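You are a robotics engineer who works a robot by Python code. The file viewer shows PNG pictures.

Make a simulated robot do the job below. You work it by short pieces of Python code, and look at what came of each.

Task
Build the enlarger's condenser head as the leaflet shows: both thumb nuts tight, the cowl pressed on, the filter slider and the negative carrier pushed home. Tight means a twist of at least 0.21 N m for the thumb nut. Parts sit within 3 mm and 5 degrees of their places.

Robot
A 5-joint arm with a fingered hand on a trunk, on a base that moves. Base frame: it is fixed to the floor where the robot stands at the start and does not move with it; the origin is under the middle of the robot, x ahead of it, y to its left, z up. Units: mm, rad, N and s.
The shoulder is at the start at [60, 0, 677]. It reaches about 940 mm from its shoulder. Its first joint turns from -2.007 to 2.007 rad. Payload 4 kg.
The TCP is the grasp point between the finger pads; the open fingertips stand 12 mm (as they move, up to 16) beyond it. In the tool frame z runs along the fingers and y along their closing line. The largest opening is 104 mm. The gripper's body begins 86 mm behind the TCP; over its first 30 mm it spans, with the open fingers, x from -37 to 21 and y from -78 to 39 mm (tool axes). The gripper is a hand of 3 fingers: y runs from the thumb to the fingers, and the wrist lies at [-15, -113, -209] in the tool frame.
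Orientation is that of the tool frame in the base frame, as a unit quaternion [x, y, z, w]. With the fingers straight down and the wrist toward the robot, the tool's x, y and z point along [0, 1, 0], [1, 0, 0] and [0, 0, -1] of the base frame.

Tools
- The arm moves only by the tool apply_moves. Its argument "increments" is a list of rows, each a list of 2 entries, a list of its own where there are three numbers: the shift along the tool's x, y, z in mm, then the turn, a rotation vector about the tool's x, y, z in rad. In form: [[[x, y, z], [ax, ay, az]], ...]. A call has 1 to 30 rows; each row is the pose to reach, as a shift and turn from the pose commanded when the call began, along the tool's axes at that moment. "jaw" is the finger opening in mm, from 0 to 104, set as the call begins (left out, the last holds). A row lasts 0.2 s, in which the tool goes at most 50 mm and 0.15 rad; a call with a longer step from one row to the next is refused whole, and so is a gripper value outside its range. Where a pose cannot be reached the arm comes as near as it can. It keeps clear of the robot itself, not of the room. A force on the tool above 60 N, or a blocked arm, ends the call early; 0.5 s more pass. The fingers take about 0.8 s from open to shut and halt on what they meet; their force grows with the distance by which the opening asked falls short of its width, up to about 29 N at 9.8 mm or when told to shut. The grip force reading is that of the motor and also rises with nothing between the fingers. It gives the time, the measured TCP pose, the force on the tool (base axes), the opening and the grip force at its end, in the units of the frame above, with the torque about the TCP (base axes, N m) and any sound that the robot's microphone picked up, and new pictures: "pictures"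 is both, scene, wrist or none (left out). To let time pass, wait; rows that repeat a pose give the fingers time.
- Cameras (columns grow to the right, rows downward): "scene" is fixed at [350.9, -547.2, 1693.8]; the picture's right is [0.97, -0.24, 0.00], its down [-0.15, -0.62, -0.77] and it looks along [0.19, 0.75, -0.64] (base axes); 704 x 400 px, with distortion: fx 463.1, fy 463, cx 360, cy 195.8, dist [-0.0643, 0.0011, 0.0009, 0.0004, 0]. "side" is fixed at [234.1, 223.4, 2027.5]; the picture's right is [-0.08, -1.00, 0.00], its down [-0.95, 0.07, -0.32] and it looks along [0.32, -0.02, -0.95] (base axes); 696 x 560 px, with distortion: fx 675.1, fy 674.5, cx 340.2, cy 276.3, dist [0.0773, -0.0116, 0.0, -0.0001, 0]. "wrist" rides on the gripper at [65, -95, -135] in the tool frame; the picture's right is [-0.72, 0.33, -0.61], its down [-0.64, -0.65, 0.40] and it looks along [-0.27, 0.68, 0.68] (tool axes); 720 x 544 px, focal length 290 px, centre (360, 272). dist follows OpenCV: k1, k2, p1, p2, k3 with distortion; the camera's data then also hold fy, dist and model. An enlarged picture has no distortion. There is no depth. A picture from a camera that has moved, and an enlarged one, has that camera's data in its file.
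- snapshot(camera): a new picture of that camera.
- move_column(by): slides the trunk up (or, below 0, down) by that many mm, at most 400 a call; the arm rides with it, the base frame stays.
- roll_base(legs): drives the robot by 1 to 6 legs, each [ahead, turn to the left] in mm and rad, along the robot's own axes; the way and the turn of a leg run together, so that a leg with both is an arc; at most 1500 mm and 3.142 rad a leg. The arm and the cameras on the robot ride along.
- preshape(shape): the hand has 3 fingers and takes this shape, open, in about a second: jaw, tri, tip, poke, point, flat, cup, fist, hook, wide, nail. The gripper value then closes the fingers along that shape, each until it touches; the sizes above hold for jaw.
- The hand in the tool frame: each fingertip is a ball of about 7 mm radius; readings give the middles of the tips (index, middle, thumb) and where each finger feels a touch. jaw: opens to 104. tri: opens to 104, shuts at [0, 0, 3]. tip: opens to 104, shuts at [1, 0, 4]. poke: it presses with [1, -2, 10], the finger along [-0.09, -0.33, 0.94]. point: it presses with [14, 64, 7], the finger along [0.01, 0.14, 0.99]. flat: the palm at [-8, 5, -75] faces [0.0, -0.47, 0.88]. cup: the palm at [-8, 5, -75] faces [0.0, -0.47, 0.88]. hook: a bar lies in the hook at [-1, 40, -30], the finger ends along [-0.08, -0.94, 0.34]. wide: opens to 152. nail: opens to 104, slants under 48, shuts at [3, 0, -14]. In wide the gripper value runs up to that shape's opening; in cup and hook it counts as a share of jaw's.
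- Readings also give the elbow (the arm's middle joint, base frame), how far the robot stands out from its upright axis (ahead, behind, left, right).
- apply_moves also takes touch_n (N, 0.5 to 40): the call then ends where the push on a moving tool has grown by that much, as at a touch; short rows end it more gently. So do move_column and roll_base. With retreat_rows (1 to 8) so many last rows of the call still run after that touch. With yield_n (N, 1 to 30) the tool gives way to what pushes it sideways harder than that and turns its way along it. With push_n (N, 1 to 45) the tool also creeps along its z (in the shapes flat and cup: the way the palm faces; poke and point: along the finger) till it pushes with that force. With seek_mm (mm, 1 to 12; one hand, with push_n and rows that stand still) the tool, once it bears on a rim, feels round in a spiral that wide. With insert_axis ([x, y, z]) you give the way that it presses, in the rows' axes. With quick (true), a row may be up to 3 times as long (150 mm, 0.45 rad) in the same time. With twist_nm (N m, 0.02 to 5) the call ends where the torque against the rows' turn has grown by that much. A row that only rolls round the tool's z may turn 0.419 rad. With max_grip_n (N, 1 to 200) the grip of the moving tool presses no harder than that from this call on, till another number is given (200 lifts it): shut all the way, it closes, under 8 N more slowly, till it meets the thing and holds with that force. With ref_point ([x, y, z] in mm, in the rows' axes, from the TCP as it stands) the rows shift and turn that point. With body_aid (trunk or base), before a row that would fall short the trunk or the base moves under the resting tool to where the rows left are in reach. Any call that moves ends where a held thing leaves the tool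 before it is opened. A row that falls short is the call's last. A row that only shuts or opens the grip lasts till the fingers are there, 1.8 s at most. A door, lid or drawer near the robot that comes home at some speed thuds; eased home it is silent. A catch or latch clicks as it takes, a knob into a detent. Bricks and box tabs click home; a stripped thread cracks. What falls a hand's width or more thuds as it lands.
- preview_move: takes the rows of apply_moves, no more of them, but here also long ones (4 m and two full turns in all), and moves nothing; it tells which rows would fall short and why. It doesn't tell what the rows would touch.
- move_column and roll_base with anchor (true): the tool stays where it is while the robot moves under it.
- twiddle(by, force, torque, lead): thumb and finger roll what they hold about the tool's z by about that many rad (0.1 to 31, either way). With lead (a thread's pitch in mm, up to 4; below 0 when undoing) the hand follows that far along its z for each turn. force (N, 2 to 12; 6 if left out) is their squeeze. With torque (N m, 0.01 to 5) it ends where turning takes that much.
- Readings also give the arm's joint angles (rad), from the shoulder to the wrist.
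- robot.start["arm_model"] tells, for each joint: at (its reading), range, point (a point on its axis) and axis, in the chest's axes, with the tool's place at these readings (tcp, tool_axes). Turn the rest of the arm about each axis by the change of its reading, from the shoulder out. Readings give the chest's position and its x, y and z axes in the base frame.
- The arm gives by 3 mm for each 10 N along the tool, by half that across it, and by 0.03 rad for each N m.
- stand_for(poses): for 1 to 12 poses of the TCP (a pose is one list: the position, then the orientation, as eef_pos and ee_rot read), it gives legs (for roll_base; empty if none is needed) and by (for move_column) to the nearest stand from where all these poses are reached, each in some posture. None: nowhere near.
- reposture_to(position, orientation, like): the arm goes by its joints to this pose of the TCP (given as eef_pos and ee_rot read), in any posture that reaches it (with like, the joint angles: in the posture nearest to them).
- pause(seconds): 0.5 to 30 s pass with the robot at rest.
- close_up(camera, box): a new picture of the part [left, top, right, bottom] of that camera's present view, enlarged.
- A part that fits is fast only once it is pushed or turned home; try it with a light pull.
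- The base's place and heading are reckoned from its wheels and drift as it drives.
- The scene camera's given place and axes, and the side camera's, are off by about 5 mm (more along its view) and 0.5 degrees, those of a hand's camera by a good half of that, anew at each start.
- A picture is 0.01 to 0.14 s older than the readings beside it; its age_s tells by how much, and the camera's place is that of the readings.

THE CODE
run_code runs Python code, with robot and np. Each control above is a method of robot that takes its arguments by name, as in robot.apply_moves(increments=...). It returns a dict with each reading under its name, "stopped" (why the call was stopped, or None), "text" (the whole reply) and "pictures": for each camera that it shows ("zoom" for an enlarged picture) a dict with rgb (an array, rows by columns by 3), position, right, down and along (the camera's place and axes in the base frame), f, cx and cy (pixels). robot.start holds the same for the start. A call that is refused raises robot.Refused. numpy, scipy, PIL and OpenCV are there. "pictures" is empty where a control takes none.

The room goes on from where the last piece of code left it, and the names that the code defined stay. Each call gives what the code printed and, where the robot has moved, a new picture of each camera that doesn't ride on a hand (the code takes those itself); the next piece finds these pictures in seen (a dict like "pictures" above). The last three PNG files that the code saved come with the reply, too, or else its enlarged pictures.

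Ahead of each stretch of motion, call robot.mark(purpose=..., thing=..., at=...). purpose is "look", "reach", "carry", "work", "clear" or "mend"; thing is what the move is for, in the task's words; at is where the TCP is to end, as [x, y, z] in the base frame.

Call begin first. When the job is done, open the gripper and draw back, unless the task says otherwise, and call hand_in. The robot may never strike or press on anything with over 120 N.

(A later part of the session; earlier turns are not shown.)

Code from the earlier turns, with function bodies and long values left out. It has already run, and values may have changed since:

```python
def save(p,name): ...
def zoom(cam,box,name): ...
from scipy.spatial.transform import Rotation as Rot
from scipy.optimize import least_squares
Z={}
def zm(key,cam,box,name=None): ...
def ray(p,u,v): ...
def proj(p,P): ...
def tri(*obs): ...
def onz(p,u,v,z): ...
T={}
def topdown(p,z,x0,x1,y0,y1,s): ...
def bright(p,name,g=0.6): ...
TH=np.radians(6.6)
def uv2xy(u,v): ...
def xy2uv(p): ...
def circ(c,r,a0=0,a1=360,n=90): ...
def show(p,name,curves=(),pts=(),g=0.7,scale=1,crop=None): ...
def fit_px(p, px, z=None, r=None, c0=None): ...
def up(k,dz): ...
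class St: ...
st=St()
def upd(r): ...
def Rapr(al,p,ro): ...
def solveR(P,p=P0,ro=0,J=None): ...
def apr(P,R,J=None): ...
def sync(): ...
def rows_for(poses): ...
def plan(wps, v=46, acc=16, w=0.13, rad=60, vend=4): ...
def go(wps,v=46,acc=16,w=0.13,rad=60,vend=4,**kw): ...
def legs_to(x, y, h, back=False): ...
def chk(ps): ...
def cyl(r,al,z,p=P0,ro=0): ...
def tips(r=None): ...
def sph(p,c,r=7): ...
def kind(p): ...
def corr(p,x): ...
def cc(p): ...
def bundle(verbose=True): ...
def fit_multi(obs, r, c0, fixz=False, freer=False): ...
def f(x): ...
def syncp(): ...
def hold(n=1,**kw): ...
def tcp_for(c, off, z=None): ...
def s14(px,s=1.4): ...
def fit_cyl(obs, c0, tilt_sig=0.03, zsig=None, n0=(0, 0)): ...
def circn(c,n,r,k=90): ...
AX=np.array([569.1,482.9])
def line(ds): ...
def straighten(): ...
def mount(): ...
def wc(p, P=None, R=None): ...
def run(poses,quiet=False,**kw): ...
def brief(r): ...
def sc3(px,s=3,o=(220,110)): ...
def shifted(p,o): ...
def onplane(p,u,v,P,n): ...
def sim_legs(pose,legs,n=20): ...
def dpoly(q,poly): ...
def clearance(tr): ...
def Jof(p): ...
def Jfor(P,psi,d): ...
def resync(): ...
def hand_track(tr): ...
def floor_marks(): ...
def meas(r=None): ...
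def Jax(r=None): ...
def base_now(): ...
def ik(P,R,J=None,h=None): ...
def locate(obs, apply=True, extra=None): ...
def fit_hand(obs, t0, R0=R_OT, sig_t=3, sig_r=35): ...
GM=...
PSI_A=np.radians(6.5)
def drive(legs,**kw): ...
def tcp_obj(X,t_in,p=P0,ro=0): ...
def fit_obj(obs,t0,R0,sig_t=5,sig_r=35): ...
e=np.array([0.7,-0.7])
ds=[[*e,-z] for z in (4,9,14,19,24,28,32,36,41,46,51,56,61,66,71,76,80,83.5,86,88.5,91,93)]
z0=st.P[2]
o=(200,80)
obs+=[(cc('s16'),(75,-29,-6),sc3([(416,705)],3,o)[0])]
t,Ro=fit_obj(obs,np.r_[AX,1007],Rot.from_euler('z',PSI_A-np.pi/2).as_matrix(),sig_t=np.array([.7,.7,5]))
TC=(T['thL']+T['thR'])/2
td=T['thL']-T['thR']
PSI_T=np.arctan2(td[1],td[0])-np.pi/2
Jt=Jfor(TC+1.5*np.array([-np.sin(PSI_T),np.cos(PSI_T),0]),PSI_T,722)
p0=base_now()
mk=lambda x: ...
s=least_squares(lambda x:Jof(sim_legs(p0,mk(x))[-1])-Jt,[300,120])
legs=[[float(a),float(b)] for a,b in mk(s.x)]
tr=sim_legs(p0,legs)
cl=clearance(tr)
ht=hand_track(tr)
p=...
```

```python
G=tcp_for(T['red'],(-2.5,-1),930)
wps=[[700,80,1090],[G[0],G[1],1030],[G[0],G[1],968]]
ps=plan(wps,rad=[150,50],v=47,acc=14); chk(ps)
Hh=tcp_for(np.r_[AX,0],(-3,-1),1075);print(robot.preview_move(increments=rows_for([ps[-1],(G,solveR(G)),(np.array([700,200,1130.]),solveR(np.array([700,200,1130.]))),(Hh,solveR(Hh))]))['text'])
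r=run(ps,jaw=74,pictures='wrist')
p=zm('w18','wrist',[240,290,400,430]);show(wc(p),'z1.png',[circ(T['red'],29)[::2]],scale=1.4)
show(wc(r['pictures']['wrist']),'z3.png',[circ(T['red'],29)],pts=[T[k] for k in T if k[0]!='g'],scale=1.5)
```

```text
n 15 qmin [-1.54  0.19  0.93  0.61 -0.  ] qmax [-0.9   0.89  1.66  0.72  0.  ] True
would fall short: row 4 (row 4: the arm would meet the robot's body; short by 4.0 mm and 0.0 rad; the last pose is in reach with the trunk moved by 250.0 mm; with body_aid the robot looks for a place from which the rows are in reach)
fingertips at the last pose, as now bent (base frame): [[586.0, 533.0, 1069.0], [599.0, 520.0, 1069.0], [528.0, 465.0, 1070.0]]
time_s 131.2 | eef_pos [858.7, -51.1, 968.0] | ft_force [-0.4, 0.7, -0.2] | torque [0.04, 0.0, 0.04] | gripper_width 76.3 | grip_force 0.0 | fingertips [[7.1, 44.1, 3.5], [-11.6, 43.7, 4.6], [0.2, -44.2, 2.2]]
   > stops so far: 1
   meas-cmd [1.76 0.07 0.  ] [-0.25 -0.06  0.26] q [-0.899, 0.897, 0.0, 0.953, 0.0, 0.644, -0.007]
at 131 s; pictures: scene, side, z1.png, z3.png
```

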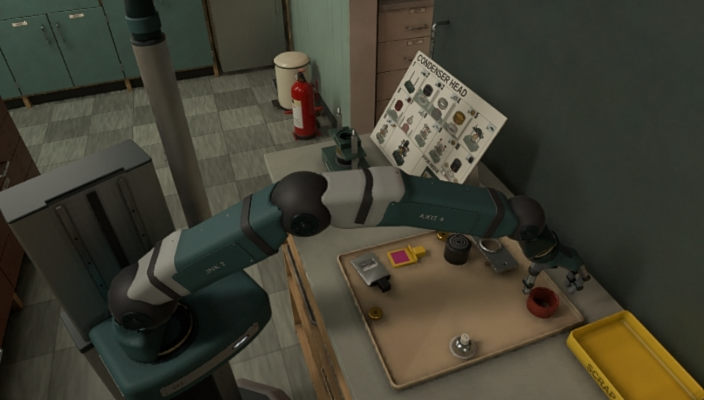

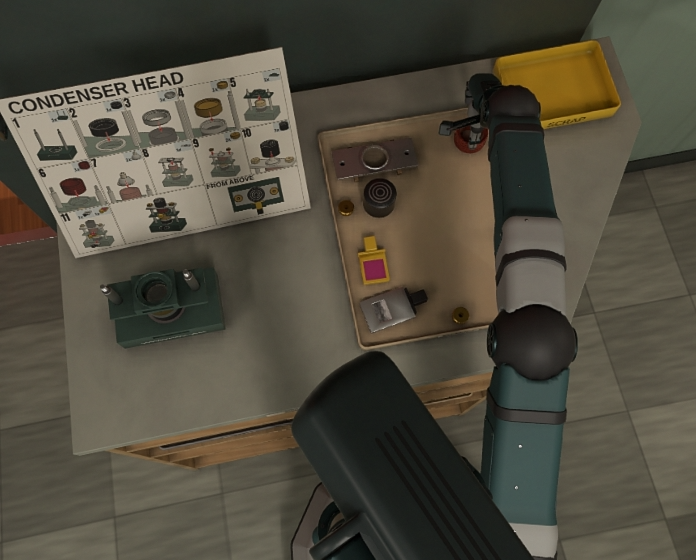

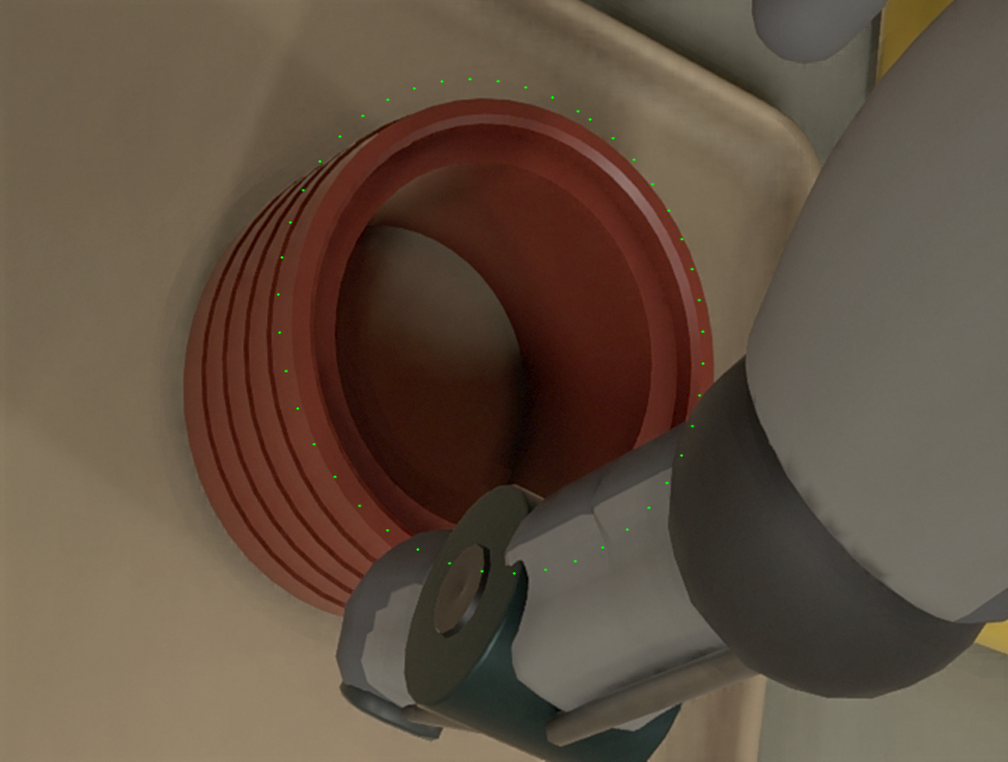

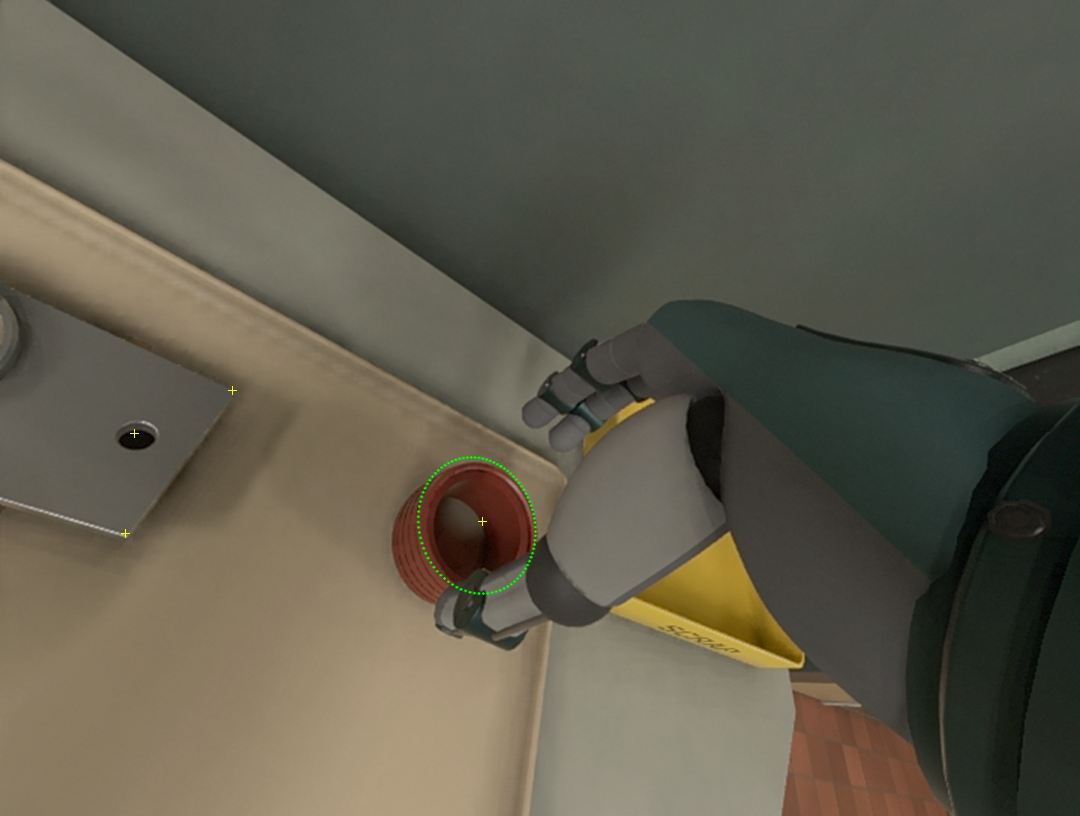

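```python
w=wc('w18')
c,_=fit_cyl([(w,s14([(485,98),(292,320),(380,135),(630,168),(714,380),(350,500)]),29,0),(w,s14([(184,380),(230,250),(270,580)]),29,30)],T['red'],tilt_sig=1e-4,zsig=1)
print(c-T['red'])
G=tcp_for(c,(-2.5,-1),c[2]-8)
r=go([G],v=14,acc=8,vend=3,touch_n=6)
r=hold(2,jaw=0,max_grip_n=11)
if r['touch'][2] is not None and 45<r['gripper_width']<58:
    robot.mark(purpose='carry',thing='red chimney',at=[569,483,1050])
    r=go([st.P+[0,0,90],[700,90,1130]],rad=70,v=45,acc=12,vend=8)
    r=drive([[0,float(np.radians(14))]])
    Hh=tcp_for(np.r_[AX,0],(-3,-1),1074)
    wps=[[600,400,1140],[Hh[0],Hh[1],1135],Hh]
    ps=plan(wps,rad=[80,25],v=45,acc=12); chk(ps)
    Lo=Hh-[0,0,30];print(robot.preview_move(increments=rows_for(ps+[(Lo,solveR(Lo))]))['text'])
```

```text
cyl [854.03 -72.27 938.53] tilt deg [ 0. -0.] sd [0.26 0.19 0.46] maxres 0.37
[-1.62 -2.63 -0.38]
time_s 133.2 | eef_pos [856.8, -55.1, 930.7] | ft_force [0.5, -0.5, -0.7] | torque [-0.01, 0.03, -0.03] | gripper_width 76.3 | grip_force 0.0 | fingertips [[7.1, 44.1, 3.5], [-11.6, 43.7, 4.6], [0.2, -44.2, 2.2]]
   > stops so far: 1
   meas-cmd [ 1.42 -1.27  0.17] [-0.41 -0.05  0.42] q [-0.895, 0.925, 0.0, 1.009, 0.0, 0.56, -0.01]
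time_s 134.9 | eef_pos [856.6, -54.9, 930.5] | ft_force [0.6, 0.3, 0.7] | mean force [0.02, -0.03, -0.01] | torque [0.0, 0.02, -0.03] | gripper_width 54.0 | grip_force 10.7 | fingertips [[5.8, 29.7, 4.4], [-11.0, 30.2, 3.1], [0.0, -37.8, 3.5]] | touch [[3.9, 25.2, 3.2], [-8.4, 24.0, 3.3], [-0.3, -32.1, 2.8]]
   > stops so far: 1
   meas-cmd [ 1.22 -1.07 -0.03] [-0.4   0.11  0.5 ] q [-0.895, 0.925, 0.0, 1.009, 0.0, 0.56, -0.01]
time_s 137.6 | eef_pos [700.2, 103.3, 1129.9] | ft_force [-0.4, -0.3, -0.5] | torque [0.05, 0.01, -0.03] | gripper_width 48.5 | grip_force 11.2 | fingertips [[5.6, 29.0, 3.5], [-10.5, 29.2, 3.8], [0.3, -36.5, 3.2]] | touch [[5.0, 24.3, 4.1], [-8.7, 23.8, 3.8], [-0.8, -32.4, 3.5]]
   > stops so far: 1
   meas-cmd [ 2.55 -0.52 -0.1 ] [-0.25  0.07  0.16] q [-1.127, 0.271, 0.0, 1.501, 0.0, 0.726, -0.005]
time_s 139.0 | eef_pos [674.4, 253.8, 1130.0] | ft_force [0.0, 0.2, 0.1] | torque [-0.01, 0.01, 0.04] | gripper_width 49.2 | grip_force 10.5 | fingertips [[5.6, 29.0, 3.5], [-10.6, 28.5, 3.0], [1.0, -37.0, 3.3]] | touch [[3.3, 24.3, 3.8], [-9.0, 23.6, 2.7], [0.6, -32.5, 2.6]]
   > stops so far: 1
base uv [88.38 63.13] -51.915693051768855 meas-cmd [ 1.51 -0.34  0.  ] [-0.25  0.04  0.2 ]
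n 12 qmin [-1.56  0.26  1.34  0.63 -0.  ] qmax [-1.14  0.42  1.52  0.78  0.  ] True
every row is in reach
fingertips at the last pose, as now bent (base frame): [[576.0, 522.0, 1039.0], [588.0, 510.0, 1040.0], [533.0, 472.0, 1040.0]]
at 139 s; pictures: scene, side
```

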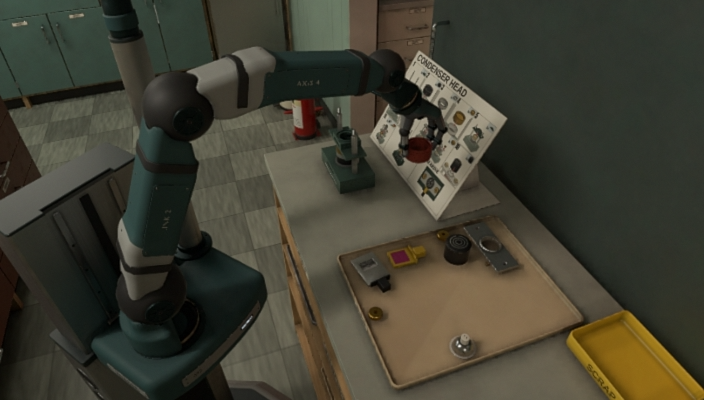

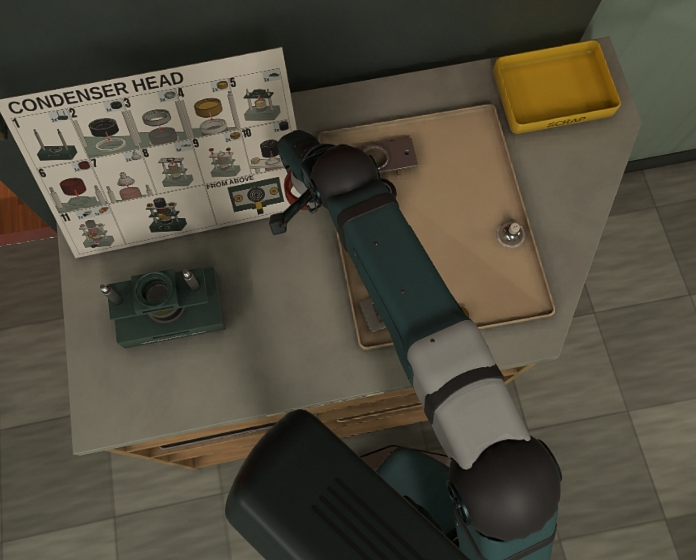

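```python
r=run(ps,pictures='wrist')
p=zm('w19','wrist',[205,255,415,425]);show(wc(p),'z1.png',[circ(np.r_[AX,1028],29)[::3]],pts=[T['postL']],scale=1.4)
p=zm('s19','scene',[290,90,406,160]);show(cc(p),'z2.png',scale=3,crop=(200,80,480,360))
```

```text
time_s 141.7 | eef_pos [559.6, 495.9, 1074.4] | ft_force [0.6, 0.8, -0.7] | torque [0.01, 0.0, 0.01] | gripper_width 49.5 | grip_force 10.8 | fingertips [[5.0, 27.9, 4.0], [-10.6, 28.9, 3.3], [1.0, -37.0, 3.3]] | touch [[3.8, 24.3, 4.0], [-8.7, 24.3, 3.3], [-0.2, -31.6, 2.9]]
   > stops so far: 1
   meas-cmd [ 0.04 -1.64  0.4 ] [-0.05 -0.11  0.07] q [-1.564, 0.422, 0.0, 1.445, 0.0, 0.628, -0.002]
at 142 s; pictures: scene, side, z1.png, z2.png
```

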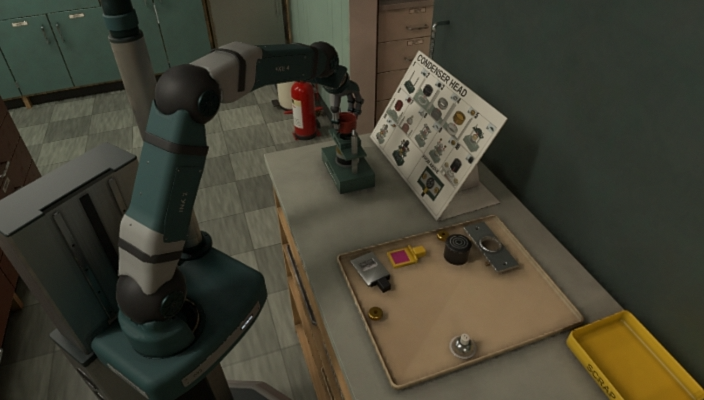

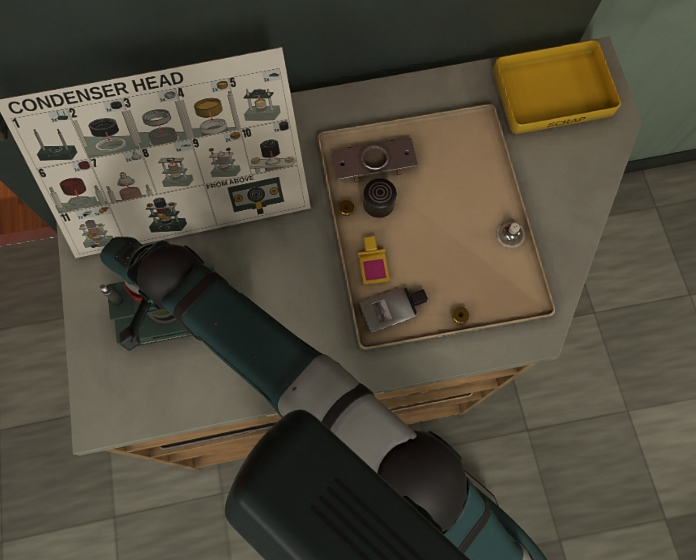

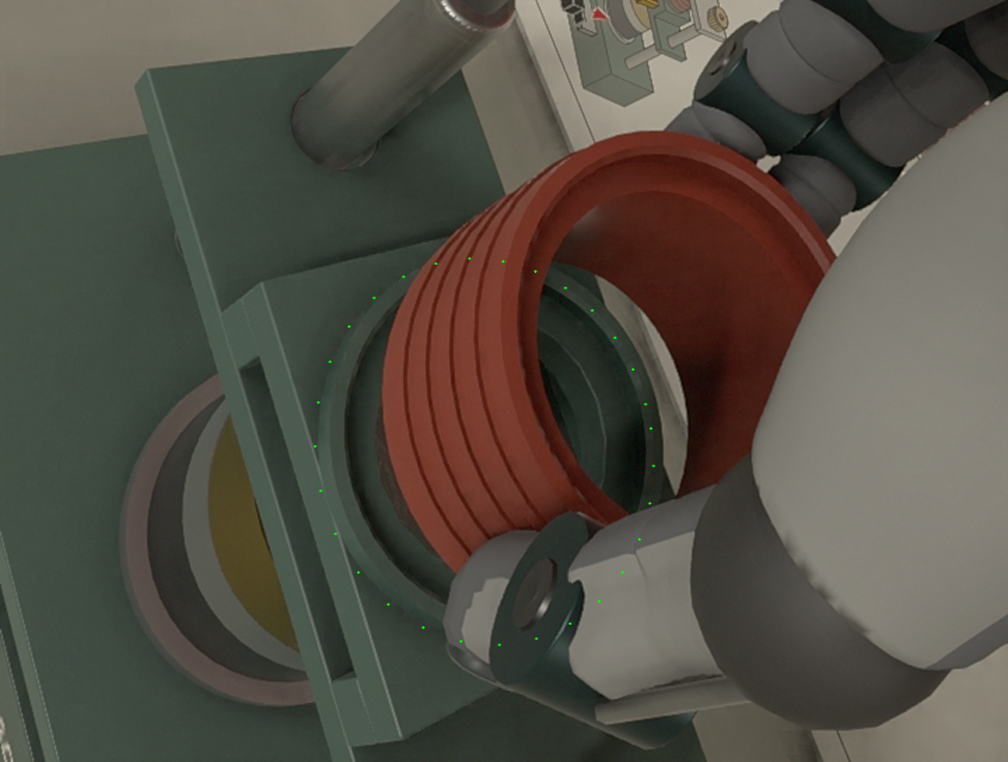

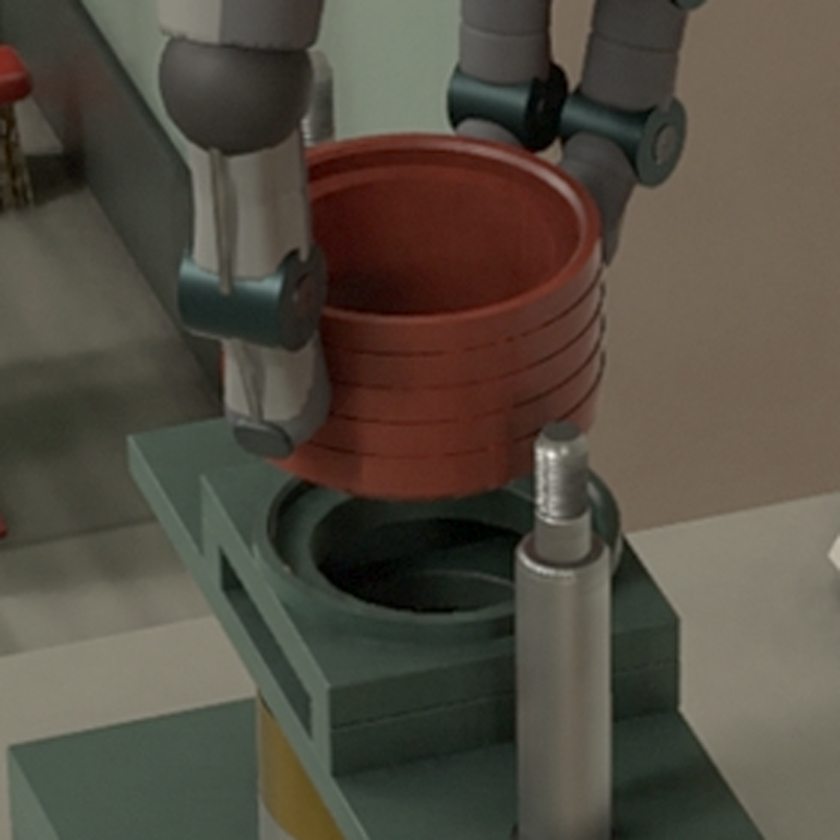

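```python
w=wc('w19');o=(200,80);RA=Rot.from_euler('z',PSI_A-np.pi/2).as_matrix()
tw,Rw=fit_obj([(w,GM[k],s14([v])[0]) for k,v in dict(gbNR=(263,283),gbFR=(401,740),gNR=(150,68)).items()],np.r_[AX,1007],RA,sig_t=np.array([5,5,1.]),sig_r=np.array([4,4,10]))
ts,Rs=fit_obj([(cc('s19'),GM[k],sc3([v],3,o)[0]) for k,v in dict(gbFR=(329,686),gbFL=(679,618),gbNR=(205,477),gNR=(128,437)).items()],np.r_[AX,1007],RA,sig_t=np.array([.5,.5,2.]),sig_r=np.array([4,4,10]))
tg,_=fit_cyl([(w,s14([(327,440),(350,335),(400,590),(663,440),(620,325)]),29,0)],tw+[0,0,21],tilt_sig=1e-4,zsig=0.3)
s_=shifted(cc('s19'),tw-ts)
c,n=fit_cyl([(w,s14([(665,131),(503,300),(570,155),(775,180),(833,252),(560,478)]),29,0),(w,s14([(383,400),(410,285),(450,565)]),29.5,30),(s_,sc3([(410,499),(300,477)],3,o),29.5,30),(s_,sc3([(420,133),(601,230)],3,o),29,0)],st.P+[0,0,8],zsig=1)
print('in tool',st.R.T@(c-st.P)); b=c-30*n; d=(tg+tw+[0,0,21])/2-b; print('need',d)
show(w,'z1.png',[circn(c,n,29),circn(b,n,29.5),circ(tg,29)],scale=1.4)
show(s_,'z2.png',[circn(c,n,29),circn(b,n,29.5),circ(tg,29)],scale=3,crop=(200,80,480,360))
```

```text
obj [ 571.45  483.39 1007.5 ] tilt [ 0.02 -0.12] yaw 5.98 res [-0.1 -0.2  0.1 -0.  -0.   0.3]
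obj [ 569.09  483.   1007.85] tilt [-0.02  0.18] yaw 6.30 res [-0.   0.3  0.5  0.  -0.7 -0.3  0.1  0. ]
cyl [ 571.06  483.86 1028.52] tilt deg [-0.  0.] sd [0.21 0.24 0.28] maxres 0.20
cyl [ 568.78  483.22 1082.16] tilt deg [ 0.82 -0.08] sd [0.15 0.18 0.17] maxres 0.71
in tool [-2.54 -1.02 -8.16]
need [  2.9    0.36 -23.65]
at 142 s; pictures: z1.png, z2.png
```

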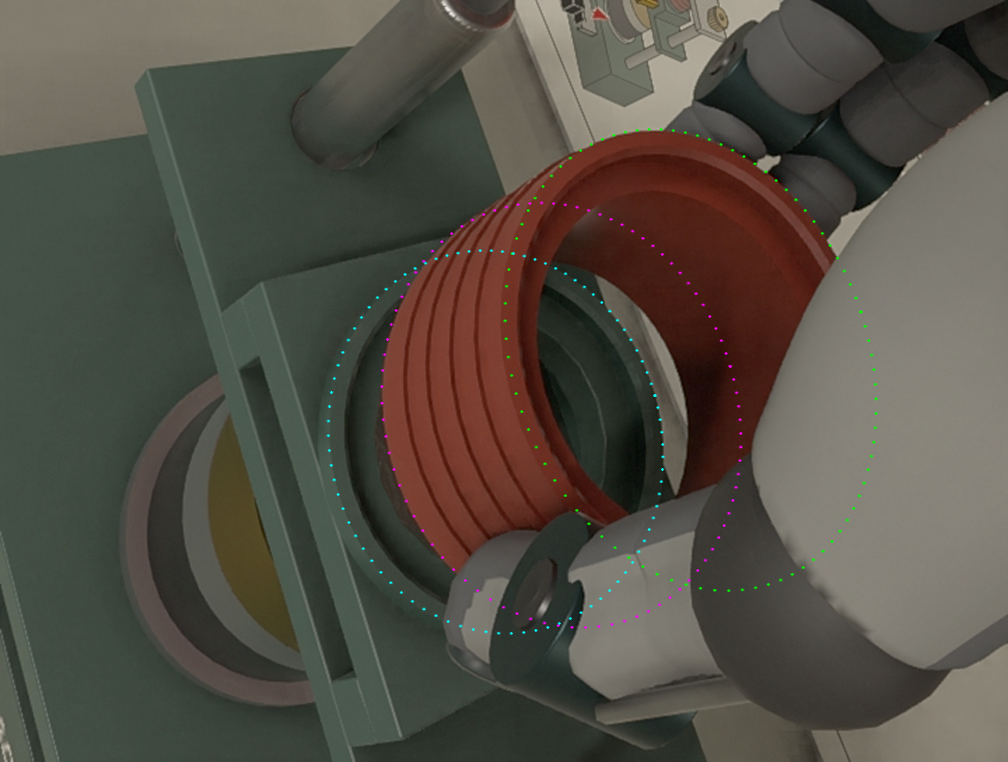

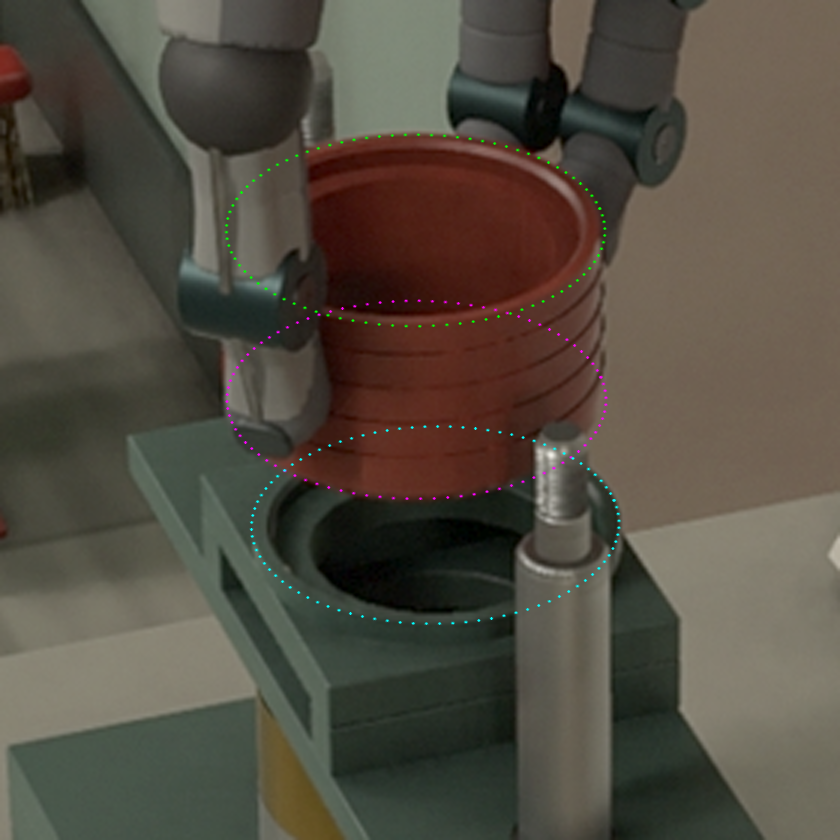

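```python
e=d[:2]+[0.2,0];z0=st.P[2]
r=run(line([[*(e*0.6),-5],[*e,-10],[*e,-15],[*e,-18.5],[*e,-21],[*e,-23],[*e,-25],[*e,-27],[*e,-29]]),touch_n=4,pictures='wrist');print('went',z0-st.P[2])
p=zm('w20','wrist',[205,255,415,425]);show(p,'z1.png',scale=1.4)
p=zm('s20','scene',[290,90,406,160]);show(cc(p),'z2.png',[circ(ts+[0,0,51],29)],scale=3,crop=(200,80,480,360))
```

```text
stopped stopped in row 9: the force on the tool changed by as much as was asked; the commanded pose now lies on the row's line, as far along as the tool got | time_s 144.0 | eef_pos [564.0, 498.2, 1050.3] | ft_force [0.1, -0.4, 1.6] | torque [0.01, -0.01, 0.02] | gripper_width 49.6 | grip_force 10.7 | fingertips [[5.0, 27.9, 4.0], [-10.5, 28.2, 2.9], [-0.4, -38.0, 3.1]] | touch [[3.7, 23.8, 3.9], [-9.4, 23.9, 3.8], [-0.2, -32.2, 2.8]]
   > stops so far: 1
   meas-cmd [0. 0. 0.] [-0.25 -0.01  0.2 ] q [-1.56, 0.447, 0.0, 1.477, 0.0, 0.572, -0.005]
went 23.700000000000045
at 144 s; pictures: scene, side, z1.png, z2.png
```

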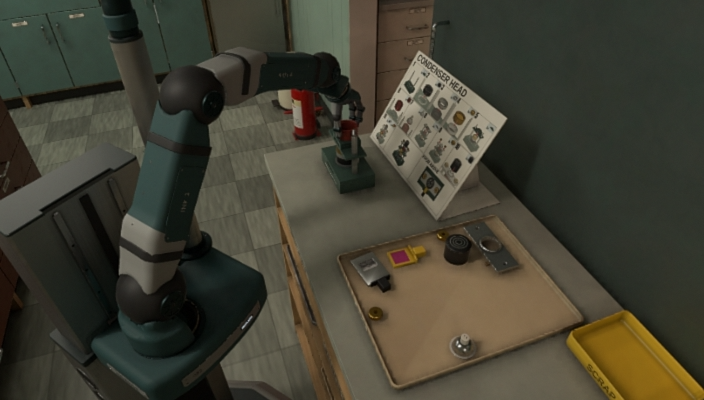

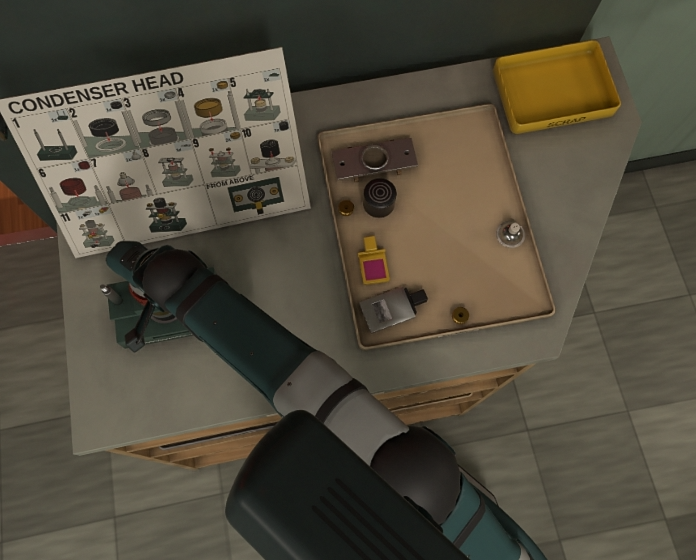

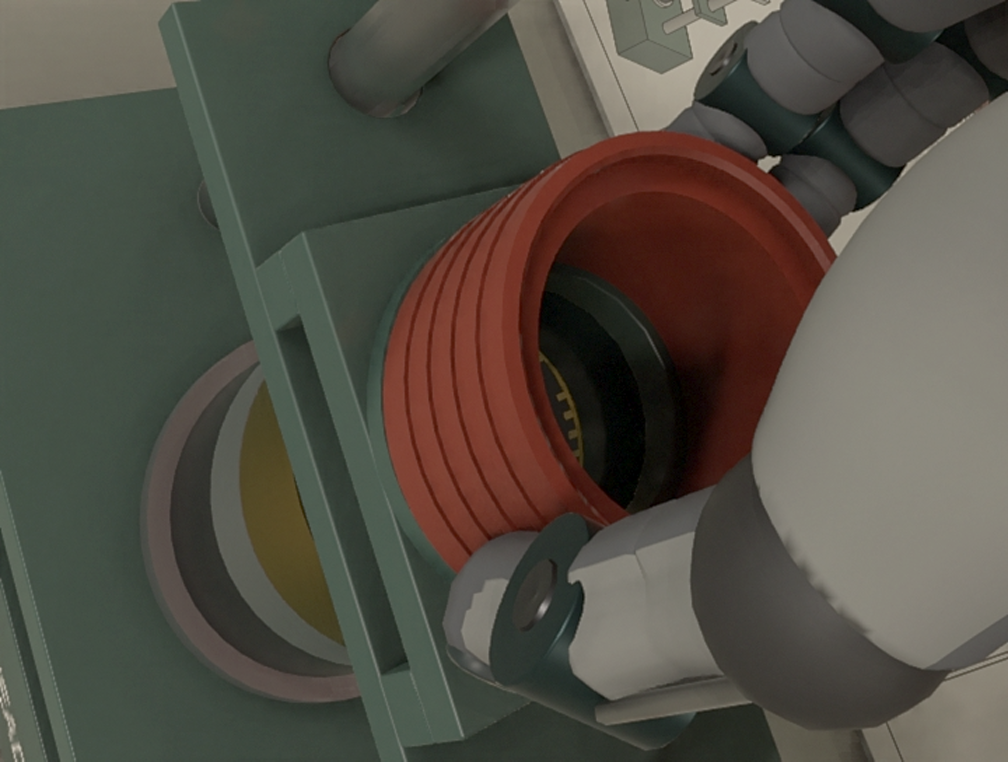

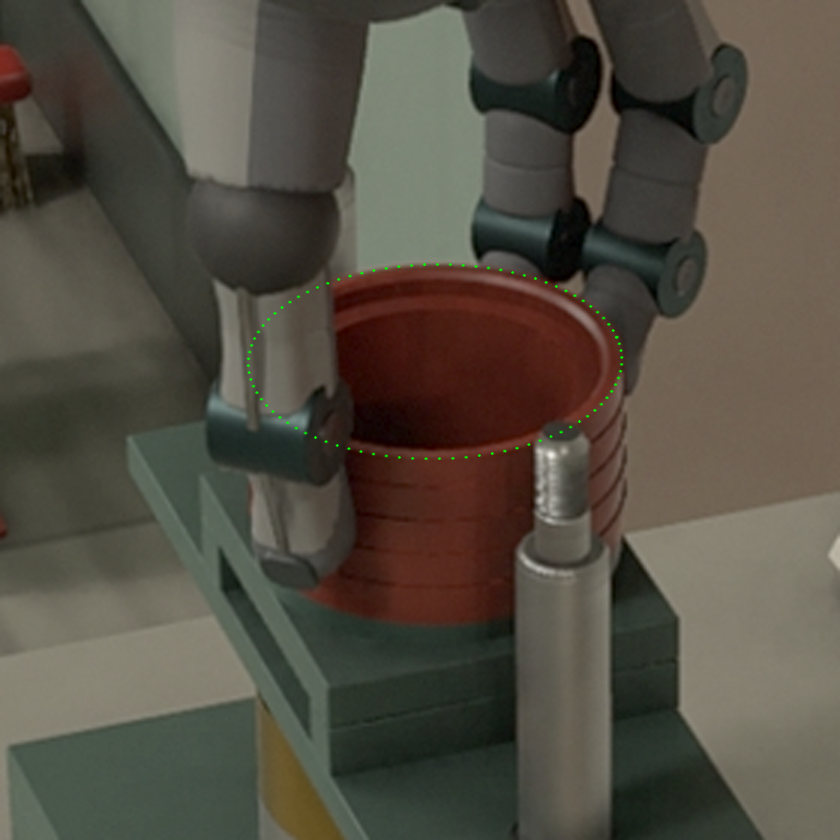

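```python
robot.mark(purpose='clear',thing='red chimney',at=[st.P[0],st.P[1],1120])
r=hold(1,jaw=70,quiet=True)
r=go([st.P+[0,0,72],[590,380,1125]],rad=30,v=40,acc=14,vend=20,quiet=True)
G=tcp_for(T['lamptop'],(-2,-1),937.5)
robot.mark(purpose='reach',thing='lamp',at=G.tolist())
wps=[[G[0],G[1],1040],[G[0],G[1],972]]
ps=plan(wps,rad=[70],v=47,acc=20); chk(ps)
r=run(ps,jaw=36,pictures='wrist')
p=zm('w21','wrist',[240,290,400,430]);show(wc(p),'z1.png',[circ(T['lamptop'],8,n=20),circ(np.r_[T['lamptop'][:2],907.5],25.3,n=40)],scale=1.4)
p=zm('s21','scene',[415,300,531,370]);show(cc(p),'z2.png',[sph(cc(p),c) for c in tips()],scale=1.4)
p=zm('d21','side',[95,250,235,365]);show(cc(p),'z3.png',[circ(ts+[0,0,51],29)],scale=1.4)
```

```text
n 15 qmin [-1.39  0.06  1.59  0.27 -0.  ] qmax [-0.5   0.32  1.92  0.68  0.  ] True
time_s 150.4 | eef_pos [663.9, -103.1, 972.4] | ft_force [-1.0, 0.1, 0.2] | torque [0.0, 0.04, 0.01] | gripper_width 35.5 | grip_force 0.2 | fingertips [[6.3, 25.2, 4.5], [-11.3, 25.1, 3.4], [0.1, -25.5, 3.1]]
   > stops so far: 1
   meas-cmd [ 0.39 -0.97  0.4 ] [-0.14  0.18  0.1 ] q [-0.497, 0.319, 0.0, 1.904, 0.0, 0.274, -0.005]
at 150 s; pictures: scene, side, z1.png, z2.png, z3.png
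```

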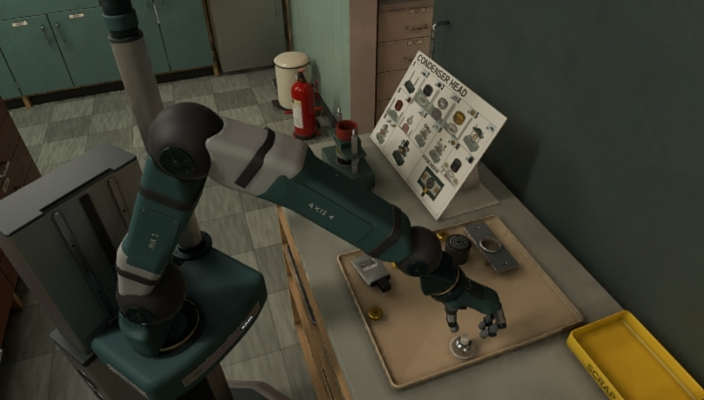

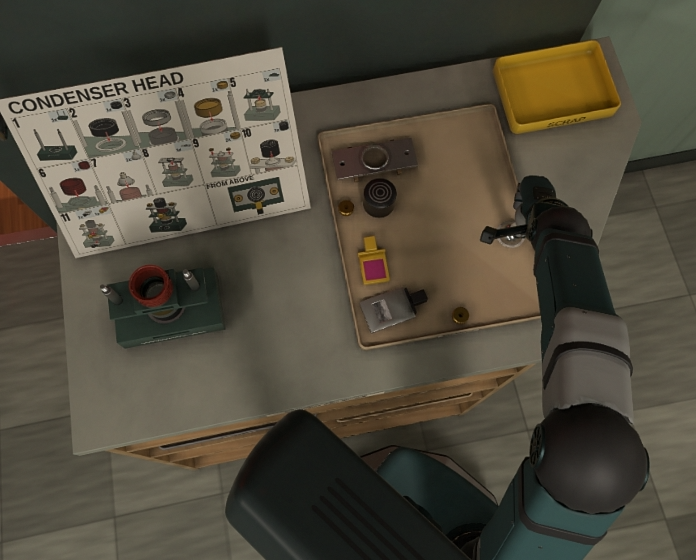

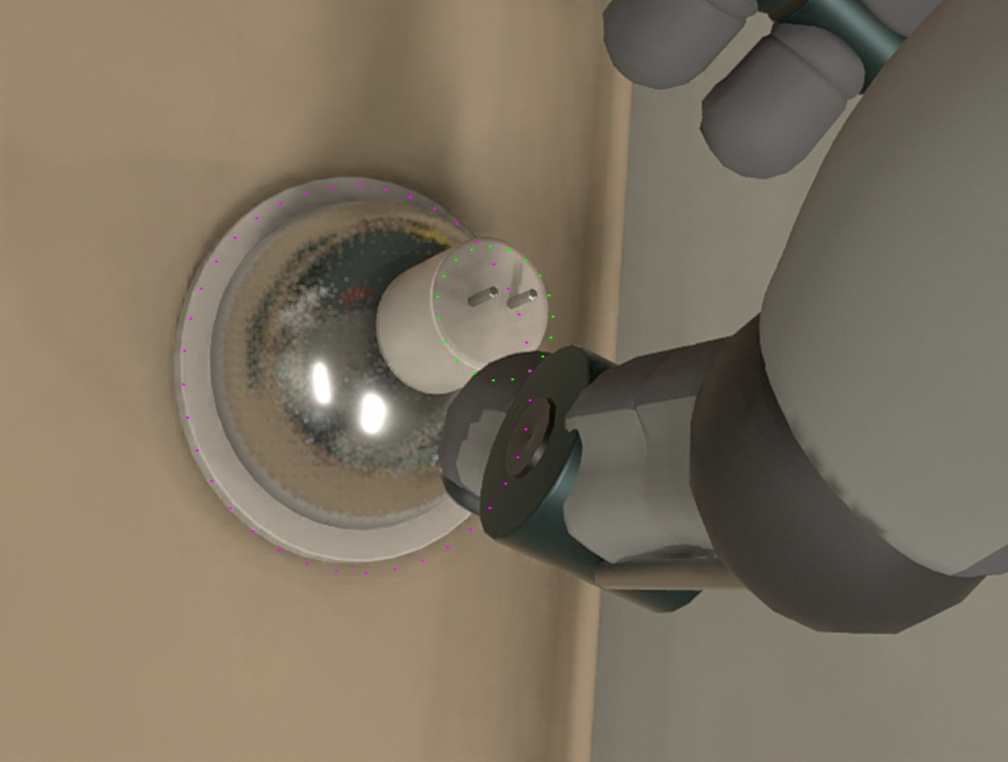

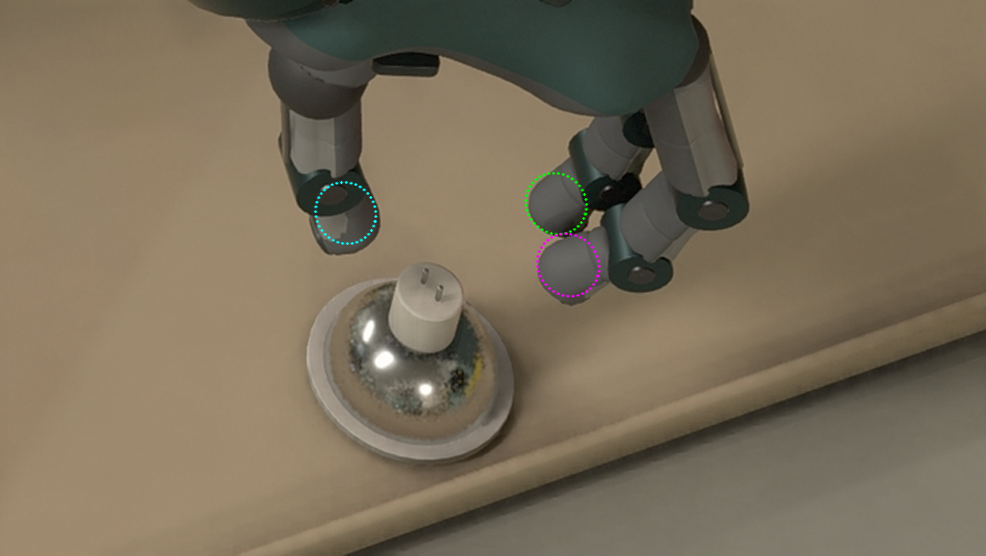

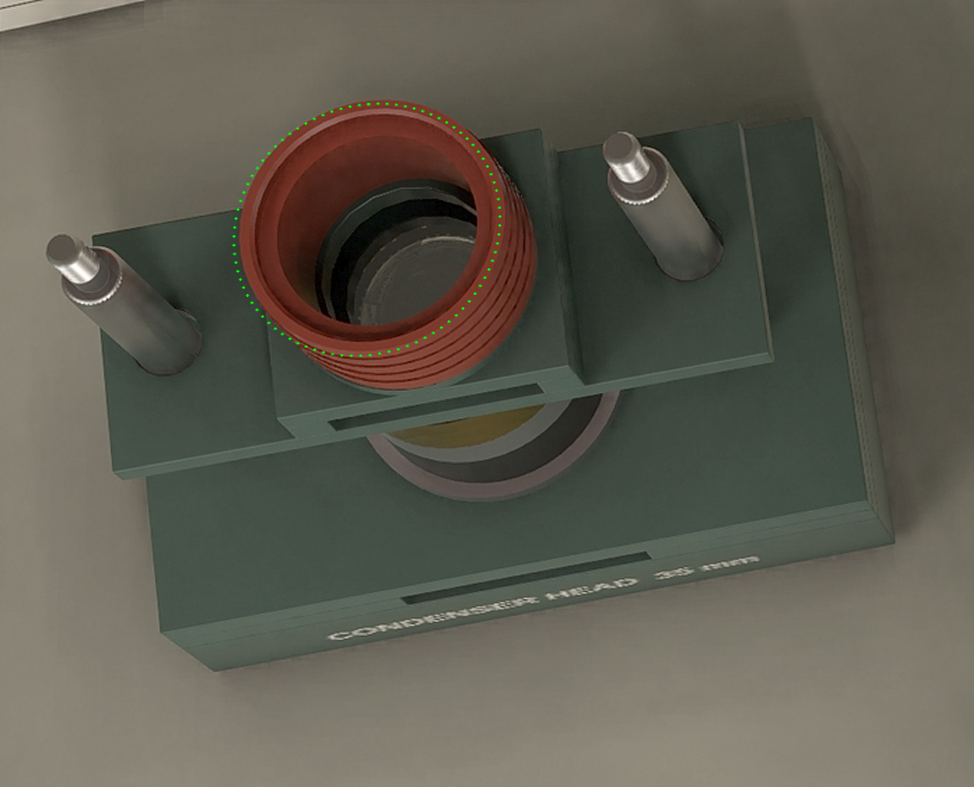

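```python
w=wc('w21')
c,_=fit_cyl([(w,s14([(482,238),(431,295),(548,310),(470,365)]),8,0),(w,s14([(345,177),(181,370),(355,561),(230,225),(240,515)]),25,33.3)],T['lamptop'],tilt_sig=1e-4,zsig=1)
print(c-T['lamptop'])
G=tcp_for(c,(-2.3,0),c[2]-3.5)
r=go([G],v=14,acc=8,vend=3,touch_n=4)
r=hold(2,jaw=0,max_grip_n=6,pictures='wrist')
p=zm('w22','wrist',[245,265,405,405]);show(wc(p),'z1.png',[circ(c,8,n=20),circ(c-[0,0,33.3],25,n=40)],scale=1.4)
p=zm('s22','scene',[415,300,531,370]);show(cc(p),'z2.png',scale=1.4)
```

```text
cyl [ 661.94 -115.65  941.38] tilt deg [-0. -0.] sd [0.24 0.27 0.61] maxres 0.41
[0.66 1.37 0.71]
time_s 152.4 | eef_pos [663.9, -100.3, 938.1] | ft_force [-0.5, -0.1, 0.2] | torque [0.01, 0.0, -0.01] | gripper_width 35.5 | grip_force 0.0 | fingertips [[6.3, 25.2, 4.5], [-11.3, 25.1, 3.4], [0.1, -25.5, 3.1]]
   > stops so far: 1
   meas-cmd [ 0.65 -0.11  0.22] [-0.07  0.09 -0.1 ] q [-0.503, 0.374, 0.0, 1.936, 0.0, 0.188, -0.002]
time_s 154.1 | eef_pos [664.3, -100.8, 939.4] | ft_force [-0.6, -0.5, 1.2] | mean force [0.22, -0.02, 0.7] | torque [-0.01, -0.01, 0.03] | gripper_width 5.9 | grip_force 4.0 | fingertips [[6.7, 7.5, 3.9], [-12.1, 9.8, 4.9], [1.3, -14.2, 2.6]] | touch [[3.2, 3.4, 4.3], [-7.6, 7.1, 9.6], [-0.9, -8.7, 2.9]]
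   > stops so far: 1
   meas-cmd [ 1.04 -0.62  1.52] [-0.16  0.02 -0.1 ] q [-0.503, 0.372, 0.0, 1.936, 0.0, 0.188, -0.002]
at 154 s; pictures: scene, side, z1.png, z2.png
```

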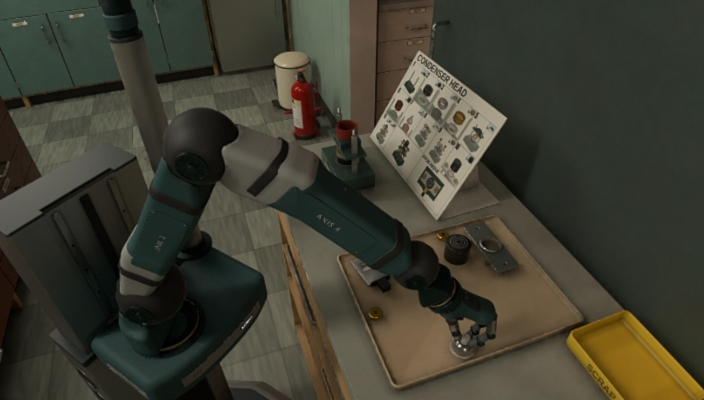

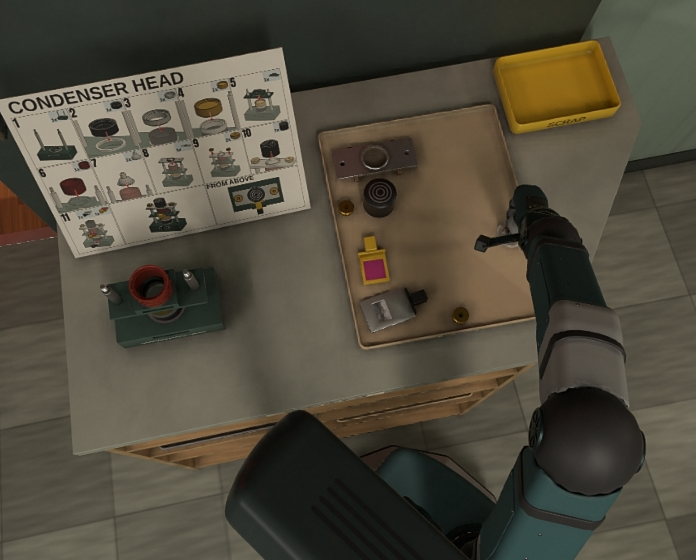

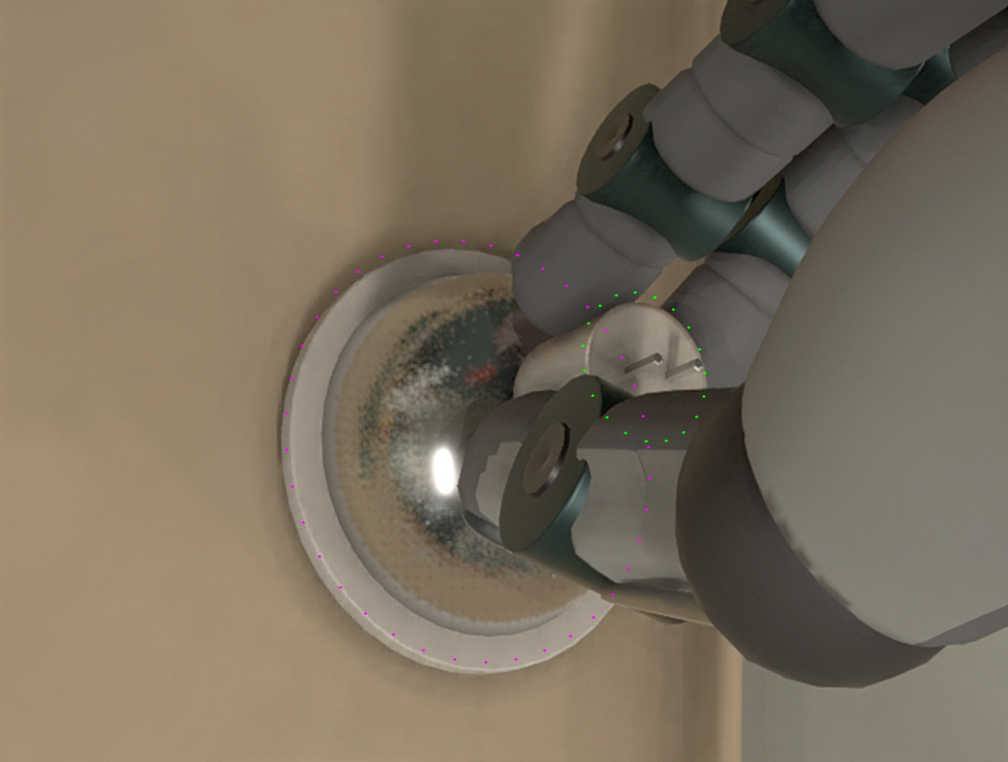

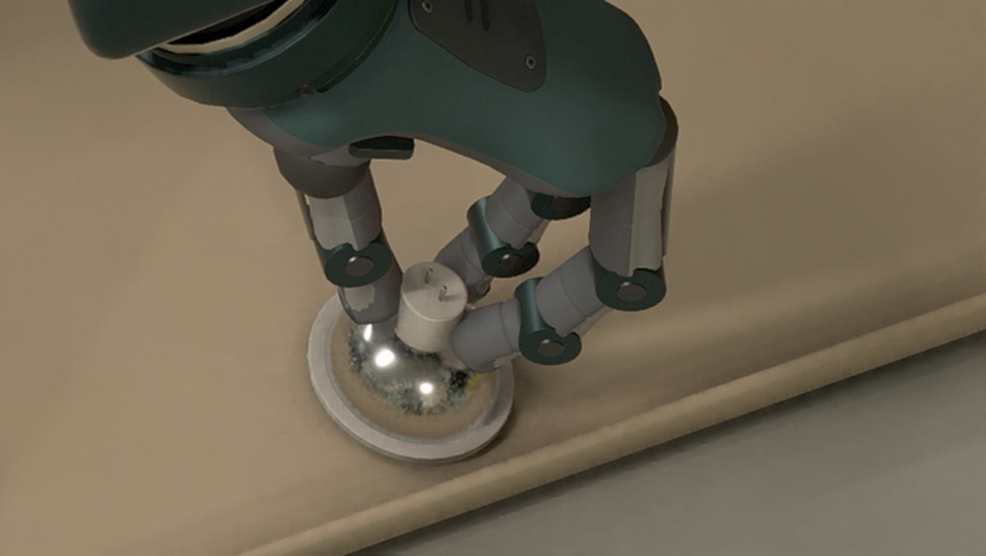

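```python
robot.mark(purpose='carry',thing='lamp',at=[569,483,1088])
r=go([st.P+[0,0,35]],v=12,acc=5,vend=6,pictures='wrist')
p=zm('w23','wrist',[245,265,405,405]);show(wc(p),'z1.png',[circ(c+[0,0,35],8,n=20),circ(c-[0,0,33.3-35],25,n=40)],scale=1.4)
p=zm('s23','scene',[415,290,531,360]);show(cc(p),'z2.png',scale=1.4)
```

```text
time_s 155.6 | eef_pos [664.5, -101.2, 973.6] | ft_force [0.1, 0.3, -0.8] | torque [0.01, 0.01, 0.0] | gripper_width 4.9 | grip_force 4.3 | fingertips [[6.6, 8.2, 4.2], [-12.1, 9.8, 4.9], [0.6, -13.9, 2.3]] | touch [[2.0, 3.7, 3.9], [-7.6, 6.2, 6.0], [-2.6, -7.9, 2.8]]
   > stops so far: 1
   meas-cmd [ 1.23 -1.02  0.72] [-0.07  0.09 -0.1 ] q [-0.503, 0.316, 0.0, 1.902, 0.0, 0.278, -0.002]
at 156 s; pictures: scene, side, z1.png, z2.png
```

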